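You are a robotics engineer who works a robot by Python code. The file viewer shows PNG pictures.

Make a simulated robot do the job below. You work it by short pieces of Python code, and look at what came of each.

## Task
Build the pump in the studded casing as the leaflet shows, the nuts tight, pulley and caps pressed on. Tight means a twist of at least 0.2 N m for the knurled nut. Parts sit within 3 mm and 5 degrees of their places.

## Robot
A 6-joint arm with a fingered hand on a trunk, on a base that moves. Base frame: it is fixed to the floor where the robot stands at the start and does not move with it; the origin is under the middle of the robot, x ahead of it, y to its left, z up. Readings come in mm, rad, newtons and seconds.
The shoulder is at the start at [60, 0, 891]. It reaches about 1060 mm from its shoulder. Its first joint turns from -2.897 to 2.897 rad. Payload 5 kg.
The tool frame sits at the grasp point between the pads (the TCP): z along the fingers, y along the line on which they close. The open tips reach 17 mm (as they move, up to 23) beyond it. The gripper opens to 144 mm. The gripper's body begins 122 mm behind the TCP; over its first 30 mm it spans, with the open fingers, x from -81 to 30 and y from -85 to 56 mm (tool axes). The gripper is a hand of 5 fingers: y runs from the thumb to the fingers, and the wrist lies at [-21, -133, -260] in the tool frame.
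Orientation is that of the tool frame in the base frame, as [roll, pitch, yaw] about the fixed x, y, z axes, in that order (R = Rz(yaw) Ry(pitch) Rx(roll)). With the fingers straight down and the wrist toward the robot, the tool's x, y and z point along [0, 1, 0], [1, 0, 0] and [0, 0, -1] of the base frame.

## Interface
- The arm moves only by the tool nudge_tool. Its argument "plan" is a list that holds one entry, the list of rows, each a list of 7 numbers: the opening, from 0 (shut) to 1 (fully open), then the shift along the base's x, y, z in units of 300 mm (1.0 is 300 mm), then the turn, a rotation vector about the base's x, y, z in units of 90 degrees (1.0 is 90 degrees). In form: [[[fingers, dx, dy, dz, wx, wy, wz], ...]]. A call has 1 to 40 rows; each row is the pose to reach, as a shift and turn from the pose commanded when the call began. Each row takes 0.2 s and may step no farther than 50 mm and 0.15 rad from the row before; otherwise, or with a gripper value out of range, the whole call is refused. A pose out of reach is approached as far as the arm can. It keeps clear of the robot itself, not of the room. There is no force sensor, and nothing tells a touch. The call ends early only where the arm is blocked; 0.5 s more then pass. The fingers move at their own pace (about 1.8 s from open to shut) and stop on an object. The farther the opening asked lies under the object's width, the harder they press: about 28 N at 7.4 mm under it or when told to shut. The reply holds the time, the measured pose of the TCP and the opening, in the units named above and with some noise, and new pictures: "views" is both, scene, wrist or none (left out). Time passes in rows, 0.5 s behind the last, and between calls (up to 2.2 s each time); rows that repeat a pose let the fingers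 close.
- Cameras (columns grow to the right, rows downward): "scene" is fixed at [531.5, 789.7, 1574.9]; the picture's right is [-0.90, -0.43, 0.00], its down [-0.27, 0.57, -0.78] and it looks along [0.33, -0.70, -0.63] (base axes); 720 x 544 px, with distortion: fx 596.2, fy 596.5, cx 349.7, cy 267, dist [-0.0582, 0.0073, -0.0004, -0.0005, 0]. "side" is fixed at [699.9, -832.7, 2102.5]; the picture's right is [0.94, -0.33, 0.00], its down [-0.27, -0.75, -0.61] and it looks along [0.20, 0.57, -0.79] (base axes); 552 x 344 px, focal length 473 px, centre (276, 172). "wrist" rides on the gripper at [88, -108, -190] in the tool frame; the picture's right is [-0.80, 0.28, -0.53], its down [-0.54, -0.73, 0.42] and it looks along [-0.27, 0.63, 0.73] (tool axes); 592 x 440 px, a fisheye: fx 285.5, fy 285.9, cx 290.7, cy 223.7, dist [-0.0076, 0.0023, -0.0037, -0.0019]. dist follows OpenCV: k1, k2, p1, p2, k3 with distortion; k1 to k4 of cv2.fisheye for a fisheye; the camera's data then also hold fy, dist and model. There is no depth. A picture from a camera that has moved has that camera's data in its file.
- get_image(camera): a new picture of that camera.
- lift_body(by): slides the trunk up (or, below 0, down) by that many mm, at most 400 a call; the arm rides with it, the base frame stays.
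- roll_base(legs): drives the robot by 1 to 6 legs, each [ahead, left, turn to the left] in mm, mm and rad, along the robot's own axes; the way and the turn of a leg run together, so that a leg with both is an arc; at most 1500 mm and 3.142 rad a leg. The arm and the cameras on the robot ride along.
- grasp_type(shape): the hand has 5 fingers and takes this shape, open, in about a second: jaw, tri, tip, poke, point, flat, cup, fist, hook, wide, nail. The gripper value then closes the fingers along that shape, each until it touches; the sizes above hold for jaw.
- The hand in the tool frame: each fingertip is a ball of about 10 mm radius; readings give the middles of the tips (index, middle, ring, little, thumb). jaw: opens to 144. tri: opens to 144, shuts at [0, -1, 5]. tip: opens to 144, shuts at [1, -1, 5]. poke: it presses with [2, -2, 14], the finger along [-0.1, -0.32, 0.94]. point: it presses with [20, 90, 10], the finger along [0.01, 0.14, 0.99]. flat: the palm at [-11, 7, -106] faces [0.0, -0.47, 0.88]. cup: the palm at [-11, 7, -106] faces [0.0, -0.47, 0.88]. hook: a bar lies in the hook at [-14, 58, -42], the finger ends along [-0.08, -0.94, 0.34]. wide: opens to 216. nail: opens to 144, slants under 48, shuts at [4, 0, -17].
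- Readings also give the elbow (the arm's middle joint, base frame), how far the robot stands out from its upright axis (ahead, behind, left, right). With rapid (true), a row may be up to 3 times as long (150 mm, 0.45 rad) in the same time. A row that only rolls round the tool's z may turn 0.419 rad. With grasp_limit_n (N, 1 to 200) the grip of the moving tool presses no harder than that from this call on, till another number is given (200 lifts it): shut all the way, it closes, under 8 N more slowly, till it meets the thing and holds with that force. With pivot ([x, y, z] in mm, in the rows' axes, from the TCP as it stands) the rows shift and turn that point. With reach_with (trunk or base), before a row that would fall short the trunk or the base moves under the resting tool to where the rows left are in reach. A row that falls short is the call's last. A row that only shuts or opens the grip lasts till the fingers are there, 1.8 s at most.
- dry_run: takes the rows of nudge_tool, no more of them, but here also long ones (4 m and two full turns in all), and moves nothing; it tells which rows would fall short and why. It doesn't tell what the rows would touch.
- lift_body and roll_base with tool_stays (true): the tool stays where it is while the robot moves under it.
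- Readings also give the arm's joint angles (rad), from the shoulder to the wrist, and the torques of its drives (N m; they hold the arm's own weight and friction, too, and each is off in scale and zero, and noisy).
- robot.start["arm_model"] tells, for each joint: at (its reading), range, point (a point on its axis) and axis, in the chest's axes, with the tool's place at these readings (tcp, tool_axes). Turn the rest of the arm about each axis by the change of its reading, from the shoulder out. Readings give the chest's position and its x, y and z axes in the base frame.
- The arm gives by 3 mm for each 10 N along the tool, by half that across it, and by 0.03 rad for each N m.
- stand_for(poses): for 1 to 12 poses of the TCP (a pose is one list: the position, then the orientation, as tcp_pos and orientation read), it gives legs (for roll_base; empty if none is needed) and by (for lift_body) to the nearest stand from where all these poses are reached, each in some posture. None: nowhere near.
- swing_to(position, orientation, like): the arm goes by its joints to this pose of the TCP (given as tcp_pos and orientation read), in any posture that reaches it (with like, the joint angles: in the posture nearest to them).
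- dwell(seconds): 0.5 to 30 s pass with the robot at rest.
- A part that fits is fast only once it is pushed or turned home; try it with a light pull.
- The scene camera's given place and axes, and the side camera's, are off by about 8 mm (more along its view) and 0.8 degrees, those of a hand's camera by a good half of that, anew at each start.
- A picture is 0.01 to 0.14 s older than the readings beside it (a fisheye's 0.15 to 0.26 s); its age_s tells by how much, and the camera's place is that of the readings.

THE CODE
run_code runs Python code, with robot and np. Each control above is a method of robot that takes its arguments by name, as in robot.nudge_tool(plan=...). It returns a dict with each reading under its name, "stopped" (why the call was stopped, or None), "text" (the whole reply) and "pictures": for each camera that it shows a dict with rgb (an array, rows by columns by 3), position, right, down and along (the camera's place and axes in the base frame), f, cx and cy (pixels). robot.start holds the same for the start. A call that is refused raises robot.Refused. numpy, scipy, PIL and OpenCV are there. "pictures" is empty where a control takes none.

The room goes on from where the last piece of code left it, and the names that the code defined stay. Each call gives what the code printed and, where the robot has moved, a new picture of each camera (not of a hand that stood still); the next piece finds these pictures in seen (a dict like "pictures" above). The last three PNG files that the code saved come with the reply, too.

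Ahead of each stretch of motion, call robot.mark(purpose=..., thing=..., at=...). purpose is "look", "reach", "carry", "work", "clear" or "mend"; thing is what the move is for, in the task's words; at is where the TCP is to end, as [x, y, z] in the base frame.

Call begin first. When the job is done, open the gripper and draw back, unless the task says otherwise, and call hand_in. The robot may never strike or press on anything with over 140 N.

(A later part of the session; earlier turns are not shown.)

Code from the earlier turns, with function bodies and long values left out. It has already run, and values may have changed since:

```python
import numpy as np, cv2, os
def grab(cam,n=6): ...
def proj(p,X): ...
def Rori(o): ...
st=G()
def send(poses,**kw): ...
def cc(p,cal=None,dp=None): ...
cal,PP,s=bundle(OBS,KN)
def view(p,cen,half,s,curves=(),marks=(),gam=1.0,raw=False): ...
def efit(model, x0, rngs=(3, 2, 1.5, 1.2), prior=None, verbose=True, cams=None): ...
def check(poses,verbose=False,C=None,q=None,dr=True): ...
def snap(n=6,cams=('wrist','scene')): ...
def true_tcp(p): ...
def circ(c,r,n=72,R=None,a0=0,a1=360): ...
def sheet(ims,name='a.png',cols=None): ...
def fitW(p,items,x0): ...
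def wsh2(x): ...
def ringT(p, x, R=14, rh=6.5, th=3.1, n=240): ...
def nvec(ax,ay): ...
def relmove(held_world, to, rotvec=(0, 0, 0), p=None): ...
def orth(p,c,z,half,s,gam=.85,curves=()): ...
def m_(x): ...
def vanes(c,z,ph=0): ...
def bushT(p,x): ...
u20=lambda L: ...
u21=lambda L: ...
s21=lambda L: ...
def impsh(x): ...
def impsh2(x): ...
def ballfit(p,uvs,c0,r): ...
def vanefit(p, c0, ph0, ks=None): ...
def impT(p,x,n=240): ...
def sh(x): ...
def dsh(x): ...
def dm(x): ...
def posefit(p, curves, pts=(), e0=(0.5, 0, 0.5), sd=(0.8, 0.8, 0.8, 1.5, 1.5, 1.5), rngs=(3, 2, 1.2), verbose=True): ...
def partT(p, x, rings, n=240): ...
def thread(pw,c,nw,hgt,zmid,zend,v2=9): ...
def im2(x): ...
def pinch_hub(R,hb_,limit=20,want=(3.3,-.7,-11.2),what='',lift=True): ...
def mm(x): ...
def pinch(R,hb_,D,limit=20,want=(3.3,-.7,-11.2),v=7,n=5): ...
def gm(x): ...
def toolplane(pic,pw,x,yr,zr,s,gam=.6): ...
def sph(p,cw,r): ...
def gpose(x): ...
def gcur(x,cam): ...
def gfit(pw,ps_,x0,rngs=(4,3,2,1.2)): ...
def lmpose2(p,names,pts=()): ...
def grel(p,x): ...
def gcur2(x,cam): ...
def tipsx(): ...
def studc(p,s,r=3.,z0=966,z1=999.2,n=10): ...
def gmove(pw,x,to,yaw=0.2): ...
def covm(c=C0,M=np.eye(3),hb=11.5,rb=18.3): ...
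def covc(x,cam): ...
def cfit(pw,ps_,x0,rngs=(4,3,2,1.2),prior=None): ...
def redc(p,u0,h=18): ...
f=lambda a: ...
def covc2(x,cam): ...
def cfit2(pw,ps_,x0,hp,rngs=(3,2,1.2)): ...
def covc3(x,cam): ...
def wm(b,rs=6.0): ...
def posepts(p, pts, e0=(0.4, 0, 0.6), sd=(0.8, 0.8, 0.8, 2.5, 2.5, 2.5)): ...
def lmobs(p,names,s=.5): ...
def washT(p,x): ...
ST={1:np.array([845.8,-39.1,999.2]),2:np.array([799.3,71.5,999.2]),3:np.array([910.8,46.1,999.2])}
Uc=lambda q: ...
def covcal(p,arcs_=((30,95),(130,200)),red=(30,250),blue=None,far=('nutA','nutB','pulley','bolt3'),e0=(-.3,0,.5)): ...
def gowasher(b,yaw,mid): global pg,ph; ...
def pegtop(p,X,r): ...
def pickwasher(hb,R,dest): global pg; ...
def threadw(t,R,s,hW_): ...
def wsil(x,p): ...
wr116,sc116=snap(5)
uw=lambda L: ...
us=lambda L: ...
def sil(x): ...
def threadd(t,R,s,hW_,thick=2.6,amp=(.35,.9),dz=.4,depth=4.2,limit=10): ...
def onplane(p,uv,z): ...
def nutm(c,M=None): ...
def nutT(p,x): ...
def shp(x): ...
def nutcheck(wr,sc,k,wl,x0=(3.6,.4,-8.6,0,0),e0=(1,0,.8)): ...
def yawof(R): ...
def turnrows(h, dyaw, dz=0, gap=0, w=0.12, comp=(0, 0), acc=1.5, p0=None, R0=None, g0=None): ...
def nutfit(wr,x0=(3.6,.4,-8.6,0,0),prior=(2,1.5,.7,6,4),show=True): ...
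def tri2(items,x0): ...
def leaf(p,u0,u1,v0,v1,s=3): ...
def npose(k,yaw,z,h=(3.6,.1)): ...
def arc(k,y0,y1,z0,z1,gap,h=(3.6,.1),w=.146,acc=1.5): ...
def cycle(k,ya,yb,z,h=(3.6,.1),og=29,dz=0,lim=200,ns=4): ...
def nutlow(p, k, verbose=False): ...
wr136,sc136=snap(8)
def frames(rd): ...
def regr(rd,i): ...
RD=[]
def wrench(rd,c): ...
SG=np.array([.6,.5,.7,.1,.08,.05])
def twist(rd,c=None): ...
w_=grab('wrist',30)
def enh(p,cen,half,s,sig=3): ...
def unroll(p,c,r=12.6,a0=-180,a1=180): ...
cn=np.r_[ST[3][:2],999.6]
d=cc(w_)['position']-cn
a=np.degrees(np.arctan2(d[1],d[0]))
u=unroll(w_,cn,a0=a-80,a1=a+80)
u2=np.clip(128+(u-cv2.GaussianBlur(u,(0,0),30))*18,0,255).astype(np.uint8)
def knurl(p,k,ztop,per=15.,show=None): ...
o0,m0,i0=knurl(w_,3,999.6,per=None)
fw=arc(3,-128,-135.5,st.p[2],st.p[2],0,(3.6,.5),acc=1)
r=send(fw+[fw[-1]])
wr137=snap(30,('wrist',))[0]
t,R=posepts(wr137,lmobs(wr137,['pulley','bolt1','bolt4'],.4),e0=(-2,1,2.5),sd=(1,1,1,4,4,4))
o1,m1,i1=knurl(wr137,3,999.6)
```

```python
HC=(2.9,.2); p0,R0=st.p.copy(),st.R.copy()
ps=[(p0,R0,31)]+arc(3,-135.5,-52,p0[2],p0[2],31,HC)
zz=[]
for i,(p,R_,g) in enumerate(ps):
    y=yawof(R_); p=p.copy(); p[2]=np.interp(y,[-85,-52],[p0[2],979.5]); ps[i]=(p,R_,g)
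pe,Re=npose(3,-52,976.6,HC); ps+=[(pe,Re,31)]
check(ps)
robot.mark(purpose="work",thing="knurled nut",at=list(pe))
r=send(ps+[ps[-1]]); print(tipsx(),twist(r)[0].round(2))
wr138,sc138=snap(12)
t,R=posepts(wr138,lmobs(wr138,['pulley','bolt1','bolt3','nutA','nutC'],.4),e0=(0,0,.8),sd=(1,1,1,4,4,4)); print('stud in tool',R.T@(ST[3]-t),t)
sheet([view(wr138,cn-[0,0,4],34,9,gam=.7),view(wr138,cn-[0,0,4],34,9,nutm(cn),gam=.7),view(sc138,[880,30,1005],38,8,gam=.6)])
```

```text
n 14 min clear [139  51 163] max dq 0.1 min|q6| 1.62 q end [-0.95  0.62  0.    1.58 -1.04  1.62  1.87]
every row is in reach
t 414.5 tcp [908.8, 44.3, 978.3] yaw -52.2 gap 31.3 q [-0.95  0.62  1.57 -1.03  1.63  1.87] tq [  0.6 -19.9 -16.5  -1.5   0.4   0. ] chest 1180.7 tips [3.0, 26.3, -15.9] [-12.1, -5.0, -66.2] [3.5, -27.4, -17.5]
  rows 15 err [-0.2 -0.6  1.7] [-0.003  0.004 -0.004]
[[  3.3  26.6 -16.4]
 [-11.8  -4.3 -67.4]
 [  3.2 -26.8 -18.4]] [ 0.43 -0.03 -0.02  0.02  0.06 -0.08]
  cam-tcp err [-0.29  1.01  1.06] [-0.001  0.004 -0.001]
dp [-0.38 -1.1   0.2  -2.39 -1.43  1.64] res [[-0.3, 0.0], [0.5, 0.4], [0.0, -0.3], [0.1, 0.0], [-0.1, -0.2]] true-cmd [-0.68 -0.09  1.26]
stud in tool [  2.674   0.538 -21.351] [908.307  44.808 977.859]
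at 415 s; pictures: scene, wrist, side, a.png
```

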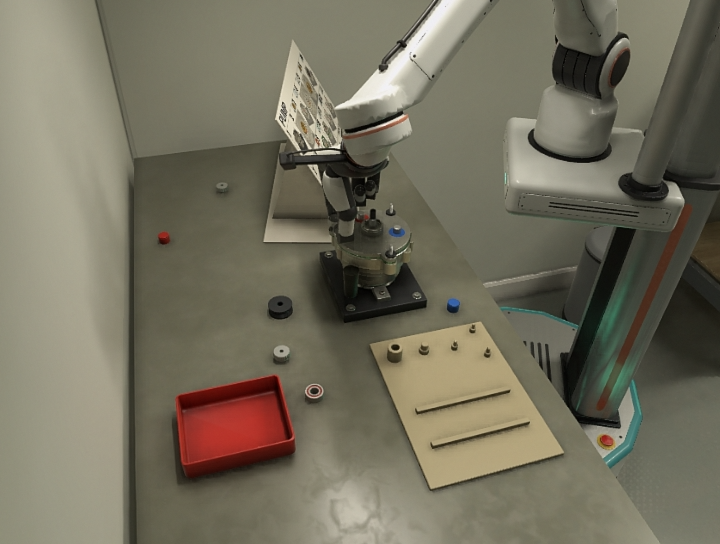

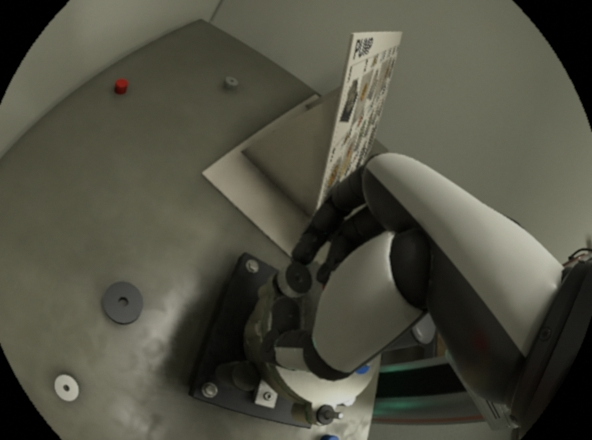

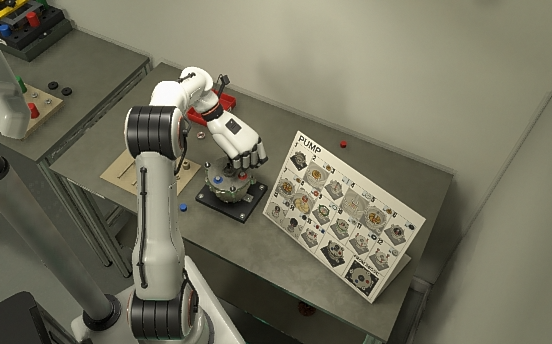

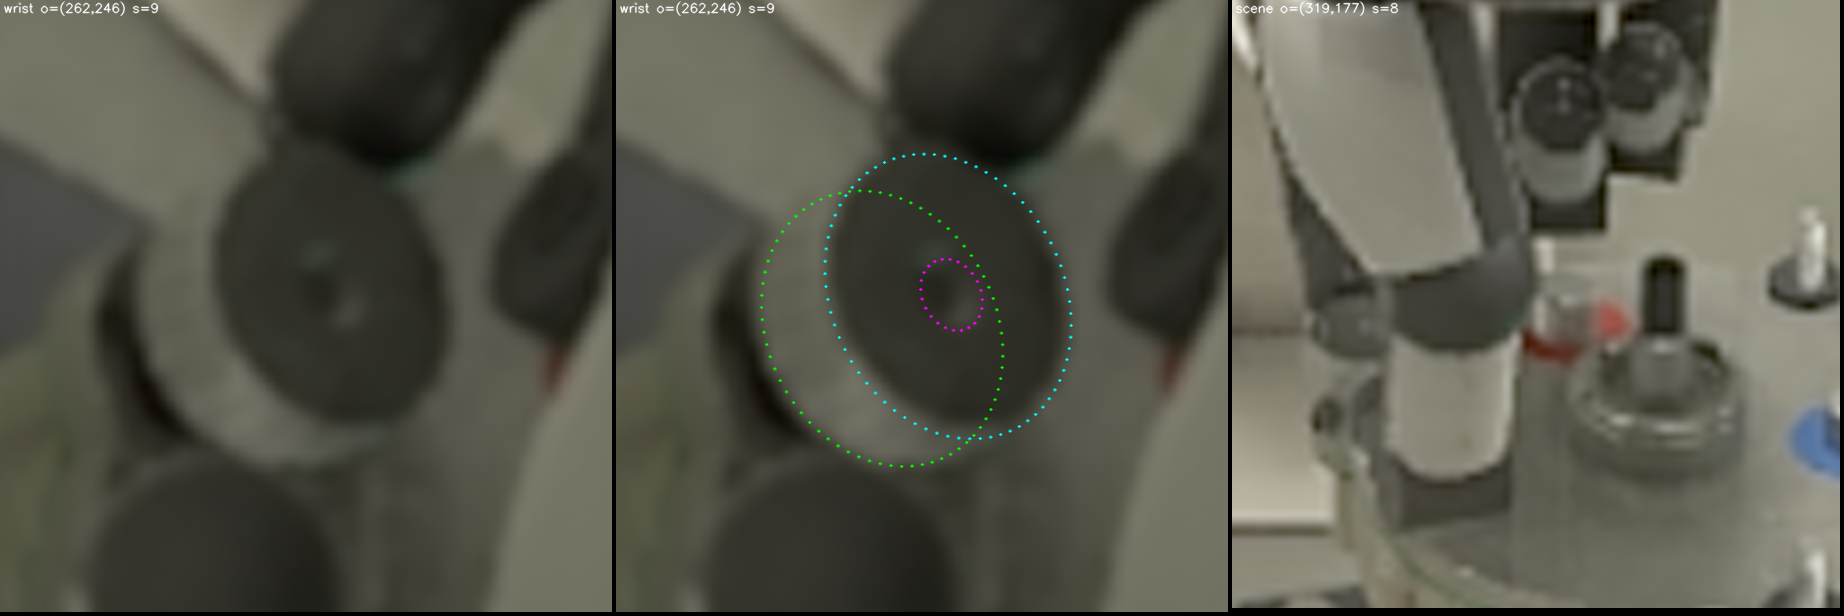

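```python
def spinrows(nut,tp,loops,th=55,pre=1.8,gap=31,ri=23.1,rt=24.3,dz=0):
    nut=np.array(nut[:2]); p0,R0=st.p.copy(),st.R.copy(); th=np.radians(th); off=[]
    def I(f,e): return nut+(ri-pre+e)*np.array([np.sin(f*th),np.cos(f*th)])-tp[0][:2]
    def T(f,e): return nut-(rt-pre+e)*np.array([np.sin(f*th),np.cos(f*th)])-tp[2][:2]
    F=[(1,2.0),(.6,0),(.2,0),(-.2,0),(-.6,0),(-1,2.0)]
    off+=[I(.1,.8)]+[I(*a) for a in F[3:]]
    for l in range(loops):
        off.append((off[-1]+T(*F[0]))/2); off+=[T(*a) for a in F]
        off.append((off[-1]+I(*F[0]))/2); off+=[I(*a) for a in (F if l<loops-1 else F[:3])]
    off+=[I(-.1,1.5),nut-(tp[0][:2]+tp[2][:2])/2]
    return [(p0+R0@np.r_[o,0]+[0,0,dz*i/len(off)],R0,gap) for i,o in enumerate(off)]
def nuttop(wr,k,wl,e0=(0,0,.8),z0=999.):
    t,R=posepts(wr,lmobs(wr,wl,.4),e0=e0,sd=(1,1,1,4,4,4)); sT=R.T@(ST[k]-t)
    def model(x):
        top=circ([ST[k][0]+x[2],ST[k][1]+x[3],x[0]],x[1],120); a=np.degrees(np.arctan2(*((top-top.mean(0))@R)[:,[0,1]].T))
        return [dict(p=wr,P=top,mask=(a>25)|(a<-55),ming=1.0)]
    x=efit(model,[z0,12.2,0,0],(3,2,1.3),prior=[20,.5,.15,.15]); print('stud in tool',sT.round(2),'t',t.round(1)); return x,sT
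wl3=['pulley','bolt1','bolt3','nutA','nutC']
x0_,sT=nuttop(wr138,3,wl3)
tp=np.array([[3.2,26.5,0],[0,0,0],[3.3,-27,0]])
ps=spinrows(sT,tp,2); check(ps); print([((p-st.p)@st.R)[:2].round(0).tolist() for p,_,_ in ps])
r=send(ps+[ps[-1]]); print(tipsx())
wr139,sc139=snap(12); x1_,sT=nuttop(wr139,3,wl3,z0=998)
sheet([view(wr138,cn-[0,0,4],34,9,[circ(np.r_[ST[3][:2],x0_[0]],x0_[1])],gam=.7),view(wr139,cn-[0,0,4],34,9,[circ(np.r_[ST[3][:2],x1_[0]],x1_[1])],gam=.7),view(sc139,[880,30,1005],38,8,gam=.6)])
```

```text
dp [-0.38 -1.1   0.2  -2.38 -1.43  1.64] res [[-0.3, 0.0], [0.5, 0.4], [0.0, -0.3], [0.1, 0.0], [-0.1, -0.2]] true-cmd [-0.68 -0.09  1.26]
fit [1000.11   12.44    0.67   -0.  ] +- [0.18 0.03 0.04 0.14] n [90] med 0.078
stud in tool [  2.67   0.54 -21.35] t [908.3  44.8 977.9]
n 31 min clear [191  36 214] max dq 0.04 min|q6| 1.57 q end [-0.95  0.62  0.    1.58 -1.04  1.62  1.87]
every row is in reach
[[2.0, -4.0], [-5.0, -5.0], [-12.0, -8.0], [-20.0, -13.0], [-20.0, 0.0], [-21.0, 13.0], [-13.0, 9.0], [-5.0, 5.0], [4.0, 5.0], [12.0, 9.0], [19.0, 13.0], [19.0, 0.0], [19.0, -13.0], [11.0, -8.0], [4.0, -5.0], [-5.0, -5.0], [-12.0, -8.0], [-20.0, -13.0], [-20.0, 0.0], [-21.0, 13.0], [-13.0, 9.0], [-5.0, 5.0], [4.0, 5.0], [12.0, 9.0], [19.0, 13.0], [19.0, 0.0], [19.0, -13.0], [11.0, -8.0], [4.0, -5.0], [-3.0, -3.0], [-1.0, 1.0]]
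t 421.2 tcp [909.1, 42.9, 976.7] yaw -52.3 gap 31.3 q [-0.95  0.62  1.58 -1.03  1.62  1.87] tq [ -0.5 -19.2 -16.2  -1.6   0.4   0. ] chest 1180.7 tips [3.0, 26.3, -15.9] [-12.1, -5.0, -66.2] [3.5, -27.4, -17.5]
  rows 32 err [ 0.1 -1.   0.1] [-0.001  0.003 -0.005]
[[  3.3  26.6 -16.4]
 [-11.9  -4.3 -67.4]
 [  3.2 -26.8 -18.4]]
  cam-tcp err [-0.43 -0.27  3.03] [-0.001  0.003 -0.004]
dp [-0.4   0.15 -2.08 -1.87 -0.04  1.66] res [[-0.2, 0.1], [0.3, 0.5], [-0.1, -0.4], [0.2, -0.0], [-0.1, -0.1]] true-cmd [-0.83 -0.12  0.95]
fit [1000.18   12.43    0.75   -0.  ] +- [0.22 0.04 0.04 0.17] n [93] med 0.094
stud in tool [  3.39  -0.21 -21.66] t [908.2  43.8 977.6]
at 421 s; pictures: scene, wrist, side, a.png
```

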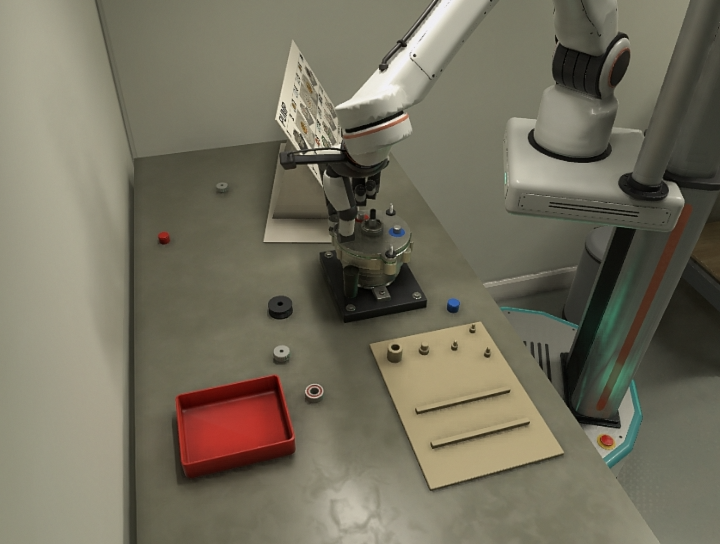

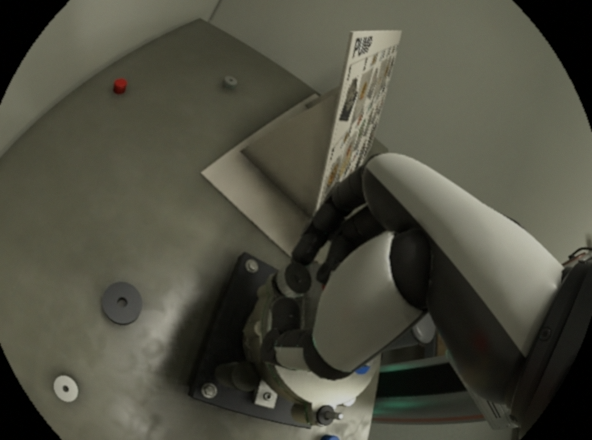

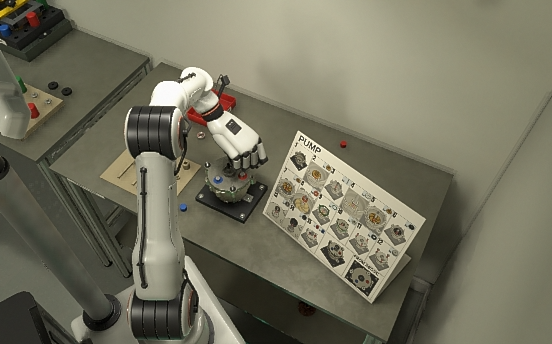

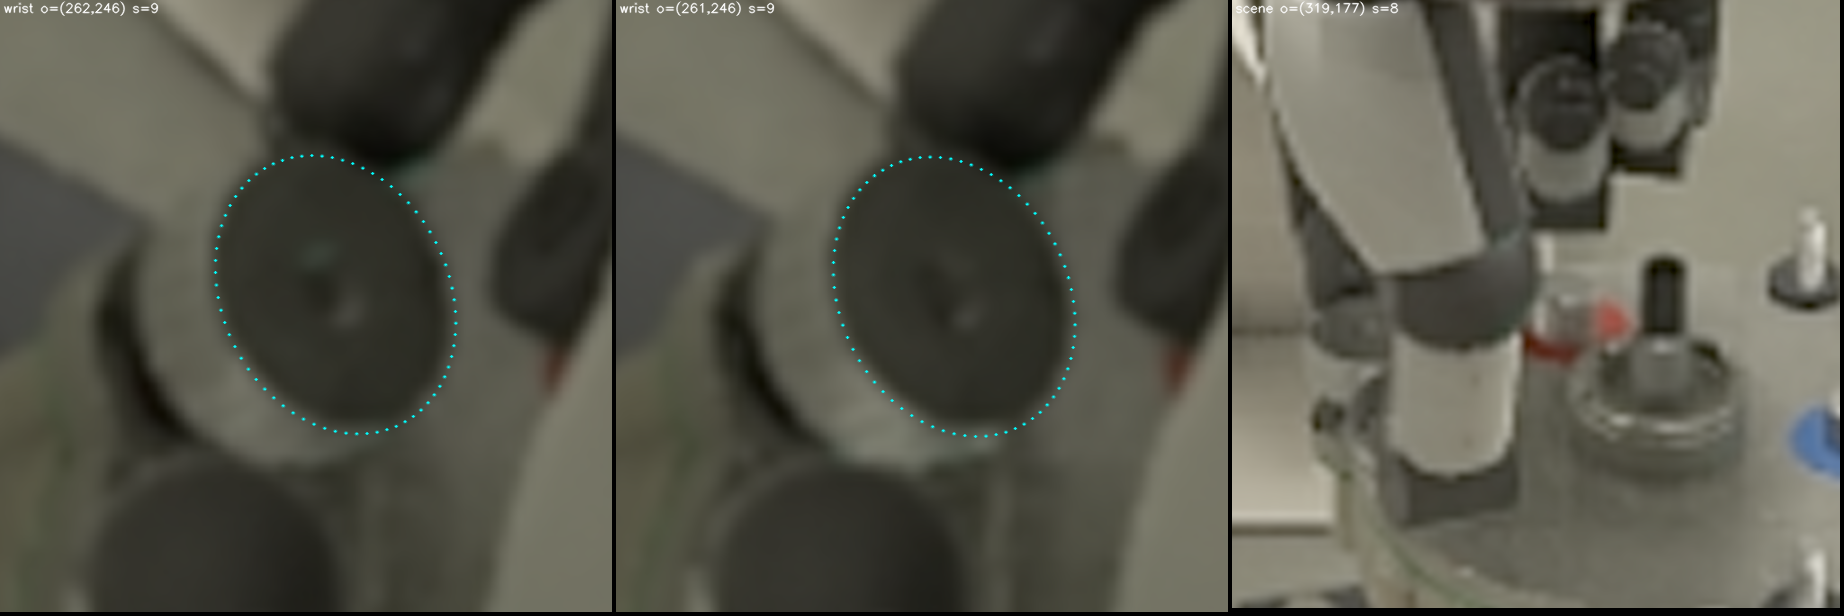

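```python
def nutfree(wr,k,z0=1000.):
    t,R=true_tcp(wr)
    def rings(x):
        n_=np.array([np.tan(np.radians(x[3])),np.tan(np.radians(x[4])),1]); n_/=np.linalg.norm(n_); e1=np.cross([0,1,0],n_); e1/=np.linalg.norm(e1); M=np.stack([e1,np.cross(n_,e1),n_],1)
        c=np.array([ST[k][0]+x[1],ST[k][1]+x[2],x[0]]); return circ(c,x[5],120,M),circ(c-x[6]*n_,12.7,120,M)
    def model(x):
        top,bot=rings(x); a=np.degrees(np.arctan2(*((top-top.mean(0))@R)[:,[0,1]].T))
        return [dict(p=wr,P=top,mask=(a>35)|(a<-55),ming=1.0),dict(p=wr,P=bot,mask=(a>75)&(a<160),ming=1.0)]
    x=efit(model,[z0,0,0,0,0,12.2,11.2],(3,2,1.3,1.2),prior=[20,.4,.4,10,10,.6,.5]); return x,rings(x)
w2=grab('wrist',30); w2['rd']=st.last; w2['cmd']=(st.p.copy(),st.R.copy()); posepts(w2,lmobs(w2,wl3,.4),e0=(0,0,.8),sd=(1,1,1,4,4,4))
xa,ca=nutfree(wr138,3); xb,cb=nutfree(w2,3)
oa,ma,ia=knurl(wr138,3,1000); ob,mb,ib=knurl(w2,3,1000); print(oa,ma,ob,mb)
sheet([enh(wr138,(296,280),26,11),enh(w2,(295,280),26,11),np.vstack([ia,ib]),view(wr138,(296,280),26,11,ca,gam=.5),view(w2,(295,280),26,11,cb,gam=.5)],cols=3)
```

```text
dp [-0.4   0.14 -2.09 -1.82 -0.01  1.67] res [[-0.2, 0.1], [0.3, 0.5], [-0.2, -0.4], [0.2, -0.0], [-0.1, -0.1]] true-cmd [-0.82 -0.14  0.94]
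fit [1000.06    0.62    0.05    0.6    -0.85   12.46   11.53] +- [0.42 0.04 0.34 0.47 0.45 0.05 0.13] n [88, 29] med 0.071
fit [1000.07    0.7    -0.02    0.53   -1.17   12.48   11.46] +- [0.43 0.04 0.34 0.47 0.43 0.05 0.13] n [90, 28] med 0.073
[(15.0, np.float64(0.49), np.float64(6.4))] [np.float64(57.3), np.float64(72.5), np.float64(95.3), np.float64(111.5)] [(15.0, np.float64(0.98), np.float64(2.3))] [np.float64(51.4), np.float64(67.9), np.float64(85.1), np.float64(105.1)]
Traceback (most recent call last):
  File "code259", line 13, in <module>
    sheet([enh(wr138,(296,280),26,11),enh(w2,(295,280),26,11),np.vstack([ia,ib]),view(wr138,(296,280),26,11,ca,gam=.5),view(w2,(295,280),26,11,cb,gam=.5)],cols=3)
                                                              ~~~~~~~~~^^^^^^^^^
ValueError: all the input array dimensions except for the concatenation axis must match exactly, but along dimension 1, the array at index 0 has size 481 and the array at index 1 has size 480
at 421 s; pictures: none, as the robot has not moved
```

```python
sheet([enh(wr138,(296,280),26,11),enh(w2,(295,280),26,11),np.vstack([ia[:,:480],ib[:,:480]]),view(wr138,(296,280),26,11,ca,gam=.5),view(w2,(295,280),26,11,cb,gam=.5),view(wr116,PP['nutA']-[0,0,6],24,12,[circ(PP['nutA'],12.45),circ(PP['nutA']-[0,0,11.5],12.7),circ(np.r_[PP['nutA'][:2],861],12.7)],gam=.5)],cols=3)
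```

```text
at 421 s; pictures: a.png
```

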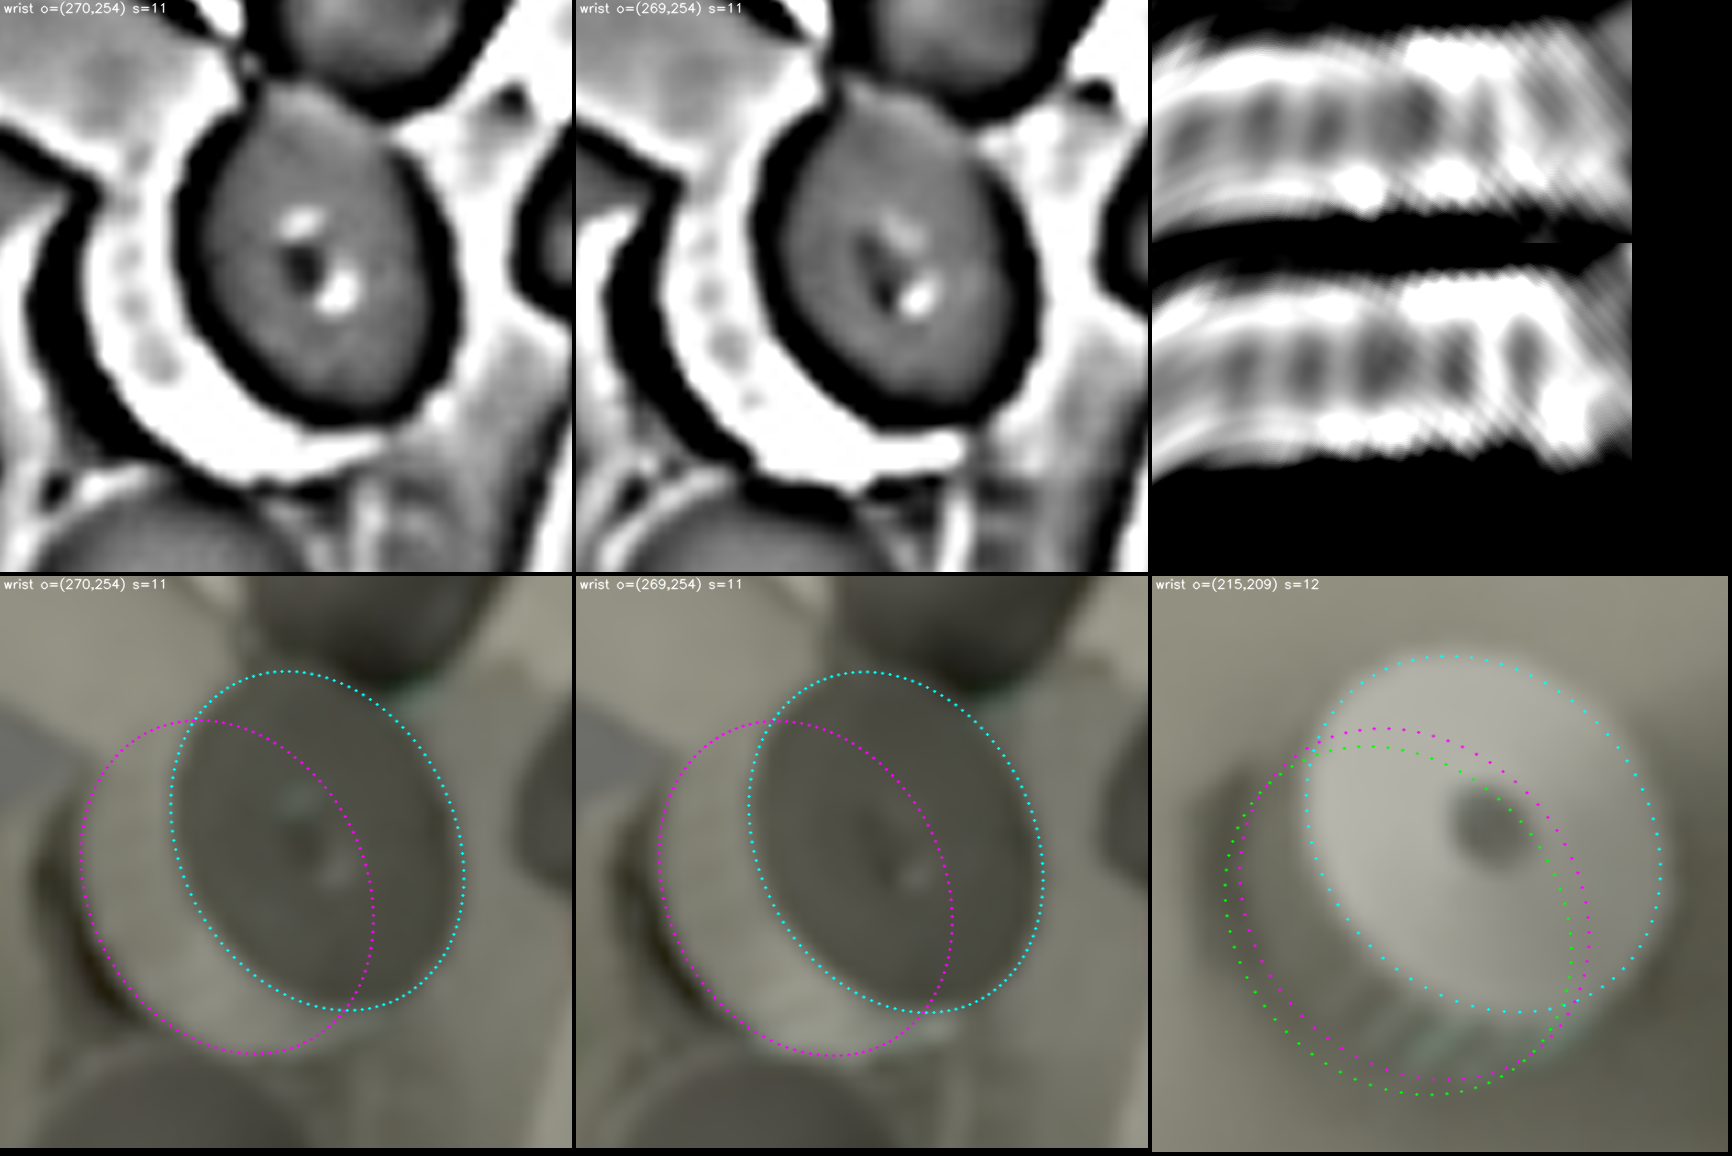

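```python
pC,RC=st.p.copy(),st.R.copy(); nutC_=np.array([3.3,-.1])
def Ipos(phi,r): return pC+RC@np.r_[nutC_+r*np.array([np.sin(np.radians(phi)),np.cos(np.radians(phi))])-[3.2,26.5],0]
def Tpos(phi,r): return pC+RC@np.r_[nutC_-r*np.array([np.sin(np.radians(phi)),np.cos(np.radians(phi))])-[3.3,-27.],0]
r=send([(Ipos(0,22.5),RC,31),(Ipos(0,19.6),RC,31)]); x,sd,res=twist(r); print('F tool',(RC.T@x[:3]).round(1),tipsx().tolist())
wr140=snap(20,('wrist',))[0]; t,R=posepts(wr140,lmobs(wr140,wl3,.4),e0=(0,0,.8),sd=(1.5,1.5,1,4,4,4)); print('stud in tool',R.T@(ST[3]-t))
o_,m_,i_=knurl(wr140,3,1000); print(o_,m_)
sheet([view(wr140,cn-[0,0,4],30,10,gam=.6),enh(wr140,cn-[0,0,4],30,10)])
```

```text
t 422.1 tcp [904.9, 49.2, 977.0] yaw -52.5 gap 32.2 q [-0.96  0.63  1.56 -1.03  1.64  1.87] tq [ -1.9 -20.2 -16.8  -0.9   0.2  -0.1] chest 1180.7 tips [3.2, 28.2, -15.0] [-12.1, -5.0, -66.2] [3.5, -27.4, -17.5]
  rows 2 err [ 0.1 -0.3  0.4] [-0.002  0.004 -0.008]
F tool [-0.6 -3.1 -0.1] [[3.3, 28.6, -15.4], [-11.4, -4.5, -67.4], [3.6, -27.0, -18.4]]
  cam-tcp err [-0.31 -0.1   1.48] [-0.001  0.004 -0.004]
dp [ 0.35 -1.64 -0.96 -1.08 -1.85 -0.85] res [[0.5, -0.4], [0.1, 0.6], [-0.6, -0.2], [0.1, 0.2], [-0.1, -0.1]] true-cmd [ 0.04 -1.74  0.52]
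stud in tool [  3.635   4.968 -22.097]
[(15.0, np.float64(0.65), np.float64(1.3))] [np.float64(51.4), np.float64(67.9), np.float64(83.9), np.float64(97.4), np.float64(98.2)]
at 422 s; pictures: scene, wrist, side, a.png
```

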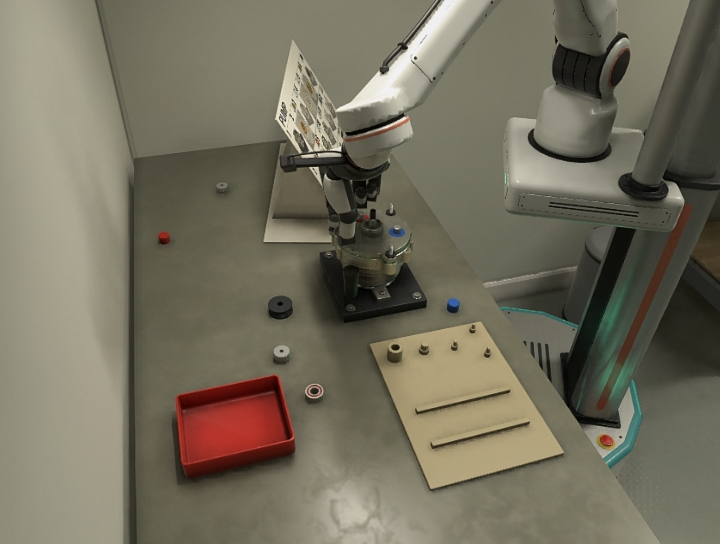

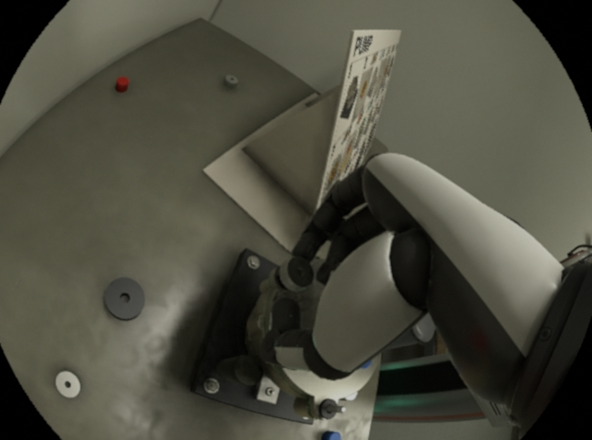

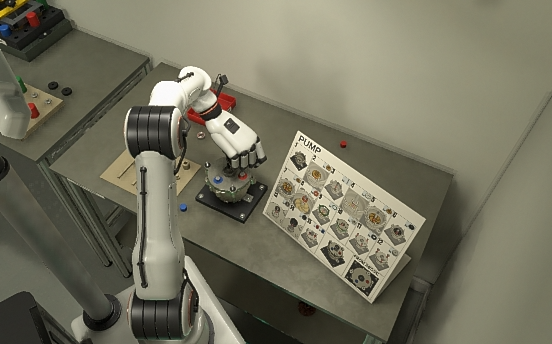

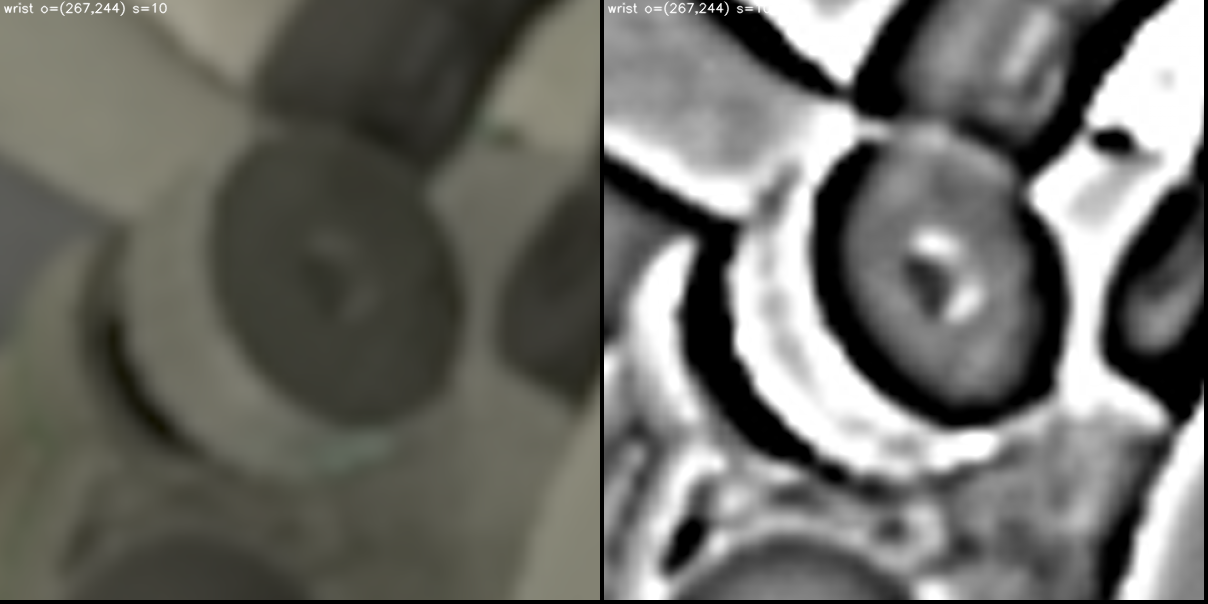

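```python
def spin2(loops,pre=(7.,6.),th=55,gap=31,dz=0,start=True):
    F=[(1,-.5),(.62,.8),(.21,1),(-.21,1),(-.62,.8),(-1,-.05)]
    I=lambda f,e:Ipos(f*th,23-pre[0]*max(e,-.1)); T=lambda f,e:Tpos(f*th,23.8-pre[1]*max(e,-.1))
    P=[I(0,.9)]+[I(*a) for a in F[3:]]
    for l in range(loops):
        P.append((P[-1]+T(*F[0]))/2); P+=[T(*a) for a in F]
        P.append((P[-1]+I(*F[0]))/2); P+=[I(*a) for a in (F if l<loops-1 else F[:4])]
    P+=[I(-.3,0),pC+RC@np.r_[nutC_-[3.25,-.25],0]]
    return [(p+[0,0,dz*i/len(P)],RC,gap) for i,p in enumerate(P)]
ps=spin2(2); check(ps); print([((p-pC)@RC)[:2].round(0).tolist() for p,_,_ in ps])
r=send(ps+[ps[-1]]); print(tipsx())
wr141,sc141=snap(14); posepts(wr141,lmobs(wr141,wl3,.4),e0=(0,0,.8),sd=(1,1,1,4,4,4)); xb,cb=nutfree(wr141,3,998.5)
print(knurl(wr141,3,xb[0])[:2])
sheet([view(w2,(295,280),30,10,gam=.6),view(wr141,(295,280),30,10,gam=.6),view(wr141,(295,280),30,10,cb,gam=.6)])
```

```text
n 32 min clear [191  35 213] max dq 0.04 min|q6| 1.57 q end [-0.95  0.62  0.    1.58 -1.04  1.62  1.87]
every row is in reach
[[0.0, -10.0], [-3.0, -11.0], [-10.0, -12.0], [-19.0, -13.0], [-20.0, -0.0], [-20.0, 13.0], [-11.0, 11.0], [-4.0, 9.0], [4.0, 9.0], [11.0, 11.0], [20.0, 13.0], [20.0, 0.0], [20.0, -13.0], [10.0, -12.0], [3.0, -11.0], [-3.0, -11.0], [-10.0, -12.0], [-19.0, -13.0], [-20.0, -0.0], [-20.0, 13.0], [-11.0, 11.0], [-4.0, 9.0], [4.0, 9.0], [11.0, 11.0], [20.0, 13.0], [20.0, 0.0], [20.0, -13.0], [10.0, -12.0], [3.0, -11.0], [-3.0, -11.0], [-6.0, -5.0], [0.0, 0.0]]
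t 429.2 tcp [909.3, 44.5, 977.1] yaw -52.4 gap 29.4 q [-0.95  0.61  1.58 -1.03  1.62  1.87] tq [ -0.8 -19.7 -16.2  -1.6   0.4  -0. ] chest 1180.7 tips [2.7, 23.9, -17.0] [-12.1, -5.0, -66.2] [3.2, -26.1, -17.5]
  rows 33 err [0.2 0.7 0.5] [ 0.001  0.003 -0.007]
[[  3.7  24.3 -17.4]
 [-11.9  -4.5 -67.4]
 [  3.3 -25.6 -18.4]]
  cam-tcp err [-0.64 -0.04  0.2 ] [-0.     0.004 -0.002]
dp [-1.41 -0.52  0.44 -2.87 -0.92 -0.94] res [[-0.2, 0.0], [0.4, 0.5], [-0.1, -0.3], [0.1, 0.1], [0.1, -0.1]] true-cmd [-2.06 -0.56  0.63]
fit [999.02   0.59   0.12   1.12  -0.6   12.38  11.54] +- [0.57 0.05 0.45 0.56 0.64 0.07 0.17] n [90, 28] med 0.09
([(15.0, np.float64(0.3), np.float64(2.1))], [np.float64(59.1), np.float64(74.6), np.float64(82.8), np.float64(98.3), np.float64(114.3)])
at 429 s; pictures: scene, wrist, side, a.png
```

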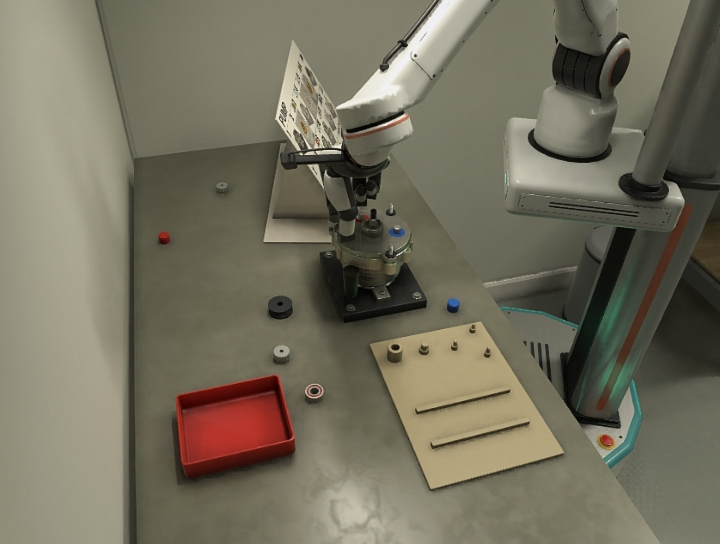

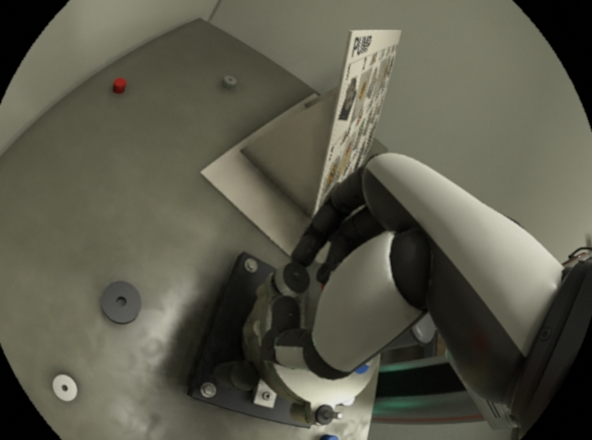

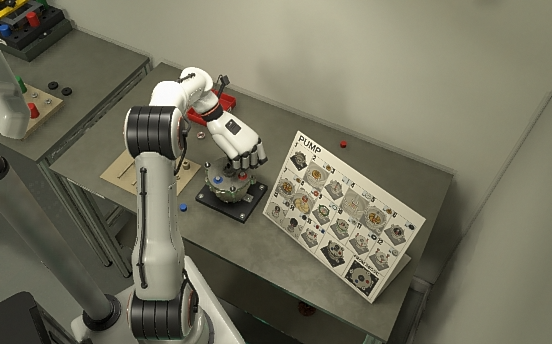

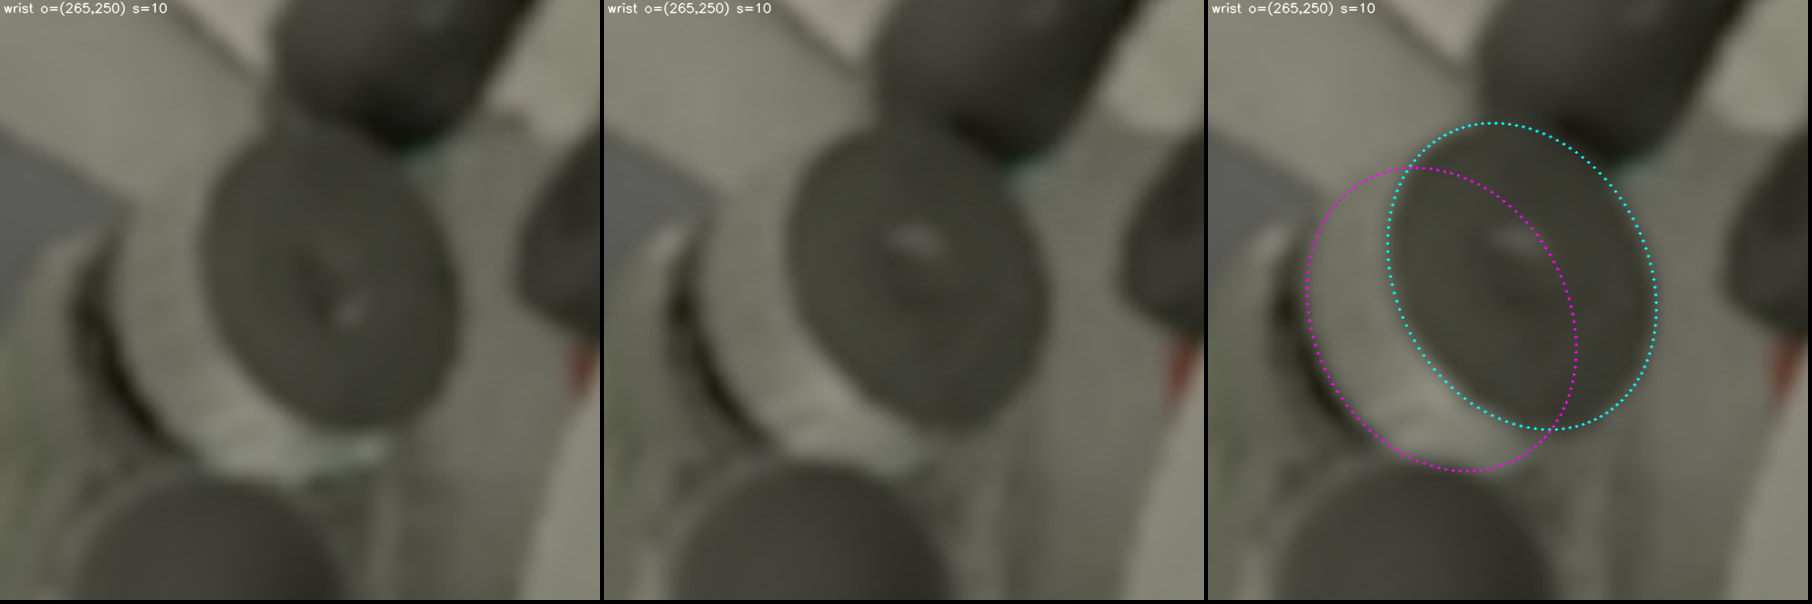

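```python
def spin3(loops,pre=(7.,6.),th=55,gap=31,dz=0):
    F=[(1,-.5),(.62,.8),(.21,1),(-.21,1),(-.62,.8),(-1,-.05)]
    I=lambda f,e:Ipos(f*th,23-pre[0]*max(e,-.1)); T=lambda f,e:Tpos(f*th,23.8-pre[1]*max(e,-.1))
    P=[I(.15,.55)]+[I(*a) for a in F[3:]]
    for l in range(loops):
        P.append((P[-1]+T(*F[0]))/2); P+=[T(*a) for a in F]
        P.append((P[-1]+I(*F[0]))/2); P+=[I(*a) for a in (F if l<loops-1 else F[:4])]
    P+=[I(-.3,0),pC+RC@np.r_[nutC_-[3.25,-.25],0]]
    return [(p+[0,0,dz*i/len(P)],RC,gap) for i,p in enumerate(P)]
ps=spin3(2,dz=-.5); r=send(ps+[ps[-1]]); print(tipsx()); pC[2]=st.p[2]
wr142,sc142=snap(14); posepts(wr142,lmobs(wr142,wl3,.4),e0=(-1,0,.8),sd=(1,1,1,4,4,4)); xb,cb=nutfree(wr142,3,998)
print(knurl(wr142,3,xb[0])[:2])
sheet([view(wr141,(295,280),30,10,gam=.6),view(wr142,(295,280),30,10,gam=.6),view(wr142,(295,280),30,10,cb,gam=.6)])
```

```text
t 436.2 tcp [909.5, 42.5, 977.8] yaw -52.4 gap 31.6 q [-0.95  0.62  1.58 -1.03  1.62  1.87] tq [ -0.8 -19.5 -15.8  -1.6   0.4   0. ] chest 1180.7 tips [2.7, 24.9, -15.9] [-12.1, -5.0, -66.2] [2.9, -27.3, -17.5]
  rows 33 err [ 0.4 -1.3  1.7] [-0.     0.005 -0.007]
[[  3.1  25.  -15.9]
 [-11.9  -4.5 -66.9]
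 [  3.9 -26.3 -17.9]]
  cam-tcp err [-0.26  0.38  1.21] [-0.001  0.003 -0.001]
dp [-0.09 -1.31 -0.75 -1.08 -0.3  -1.61] res [[0.1, -0.3], [0.3, 0.7], [-0.2, -0.3], [0.1, 0.1], [-0.2, -0.0]] true-cmd [-0.35 -0.93  0.46]
fit [998.2    0.7   -0.07   0.23  -2.98  12.46  10.98] +- [0.71 0.07 0.56 0.77 0.8  0.09 0.2 ] n [89, 28] med 0.115
([(15.0, np.float64(0.22), np.float64(13.4))], [np.float64(61.1), np.float64(76.3), np.float64(98.6), np.float64(113.1)])
at 436 s; pictures: scene, wrist, side, a.png
```

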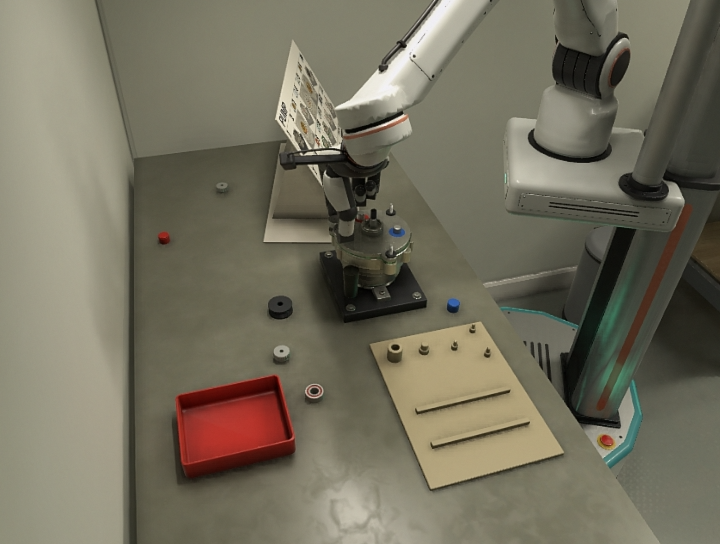

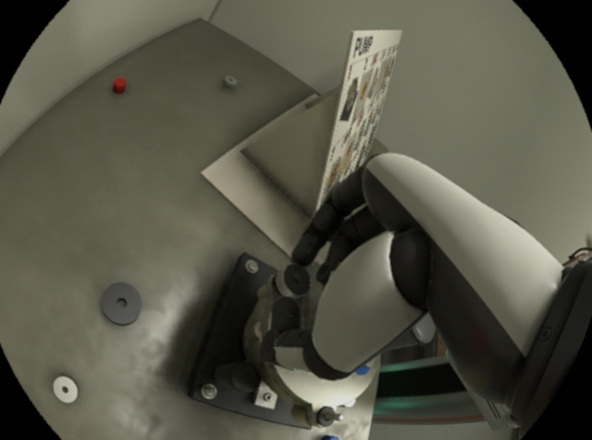

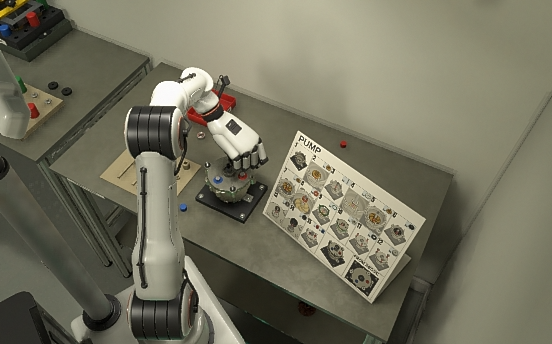

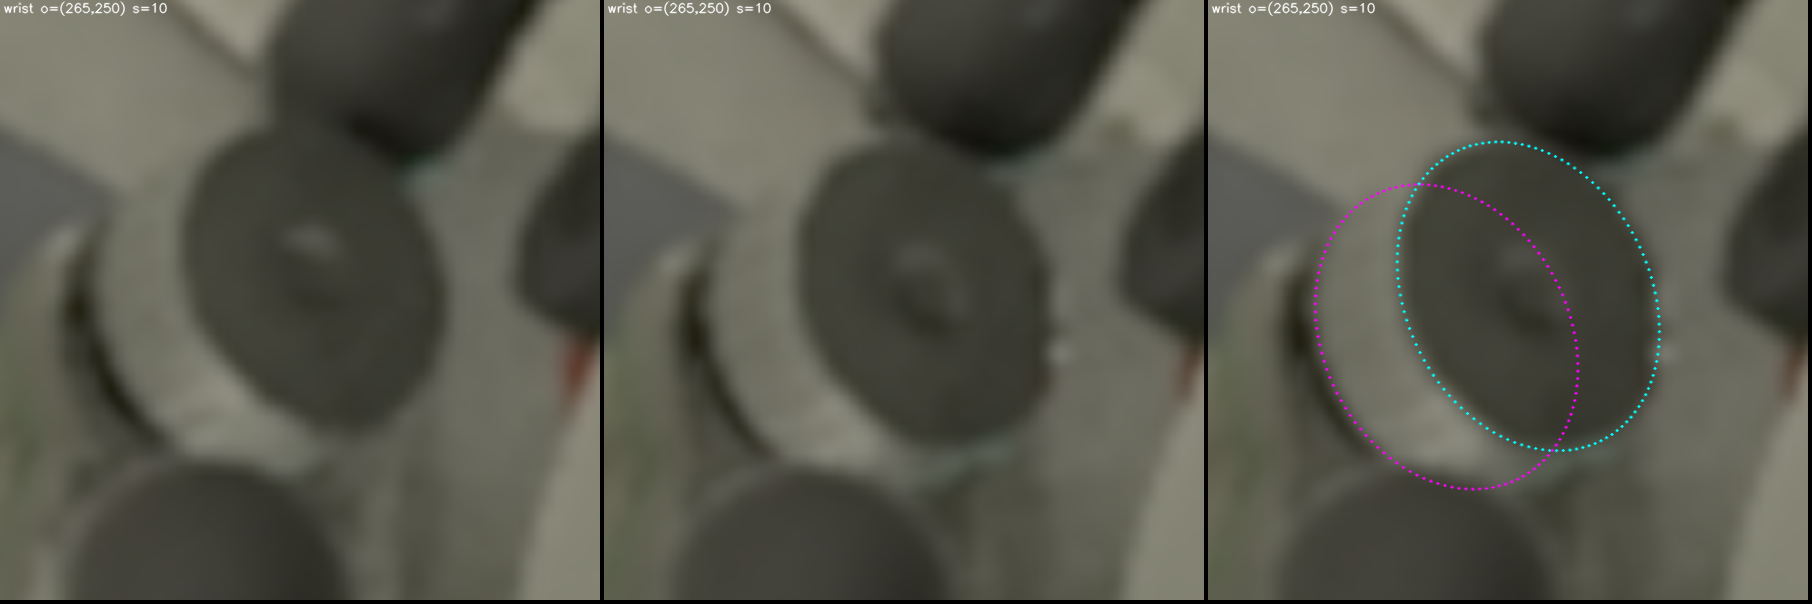

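```python
def nutz(wr,k,z0,dxy=(.65,0)):
    t,R=true_tcp(wr); c=ST[k][:2]+dxy
    def model(x):
        top=circ(np.r_[c,x[0]],12.45,120); bot=circ(np.r_[c,x[0]-11.4],12.7,120); a=np.degrees(np.arctan2(*((top-top.mean(0))@R)[:,[0,1]].T))
        return [dict(p=wr,P=top,mask=(a>35)|(a<-55),ming=1.0),dict(p=wr,P=bot,mask=(a>75)&(a<160),ming=1.0),
                dict(p=wr,P=circ(np.r_[c,x[1]],8.75,120),mask=(a>95)&(a<160),ming=1.0)]
    x=efit(model,[z0,978.4],(3,2,1.3,1.2),verbose=False); return x.round(2),round(x[0]-x[1],2)
for w,z in [(wr138,1000),(w2,1000),(wr141,999),(wr142,998)]: print(nutz(w,3,z))
ps=spin3(3,dz=-.5); r=send(ps+[ps[-1]]); print(tipsx()); pC[2]=st.p[2]
wr143,sc143=snap(14); posepts(wr143,lmobs(wr143,wl3,.4),e0=(-1,0,.8),sd=(1,1,1,4,4,4)); xb,cb=nutfree(wr143,3,997); print(nutz(wr143,3,997))
print(knurl(wr143,3,xb[0])[:2])
sheet([view(wr142,(295,280),30,10,gam=.6),view(wr143,(295,280),30,10,gam=.6),view(wr143,(295,280),30,10,cb,gam=.6)])
```

```text
(array([1000.03,  982.43]), np.float64(17.59))
(array([1000.11,  982.53]), np.float64(17.57))
(array([998.92, 981.3 ]), np.float64(17.63))
(array([998.64, 981.13]), np.float64(17.52))
t 444.7 tcp [926.6, 55.4, 976.4] yaw -52.4 gap 31.3 q [-0.93  0.66  1.51 -1.05  1.65  1.83] tq [ -0.2 -20.6 -16.3  -1.5   0.3   0. ] chest 1180.7 tips [3.3, 26.1, -15.5] [-12.1, -5.0, -66.2] [4.2, -26.2, -18.2]
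  rows 40 err [ 2.1 -0.6  0.7] [-0.002  0.004 -0.006]
t 446.4 tcp [909.9, 45.3, 977.9] yaw -52.1 gap 30.1 q [-0.95  0.62  1.58 -1.03  1.62  1.87] tq [ -0.4 -20.2 -16.2  -1.6   0.3   0. ] chest 1180.7 tips [3.5, 24.5, -16.0] [-12.1, -5.0, -66.2] [3.1, -27.2, -17.8]
  rows 7 err [0.8 1.5 2.3] [-0.001 -0.    -0.002]
[[  3.1  25.  -16.4]
 [-11.9  -4.5 -67.4]
 [  3.9 -26.3 -18.4]]
  cam-tcp err [0.03 0.93 0.18] [-0.     0.003  0.003]
dp [-1.39 -0.76  0.39 -2.14 -1.14 -1.64] res [[-0.3, 0.0], [0.4, 0.5], [-0.1, -0.3], [0.1, 0.0], [0.0, -0.1]] true-cmd [-1.35  0.17  0.57]
fit [997.34   0.76   0.01  -0.83  -0.22  12.41  11.29] +- [0.7  0.06 0.56 0.83 0.8  0.09 0.22] n [90, 29] med 0.119
(array([997.35, 979.97]), np.float64(17.38))
([(15.0, np.float64(0.45), np.float64(5.4))], [np.float64(48.9), np.float64(63.6), np.float64(88.1), np.float64(103.4)])
at 446 s; pictures: scene, wrist, side, a.png
```

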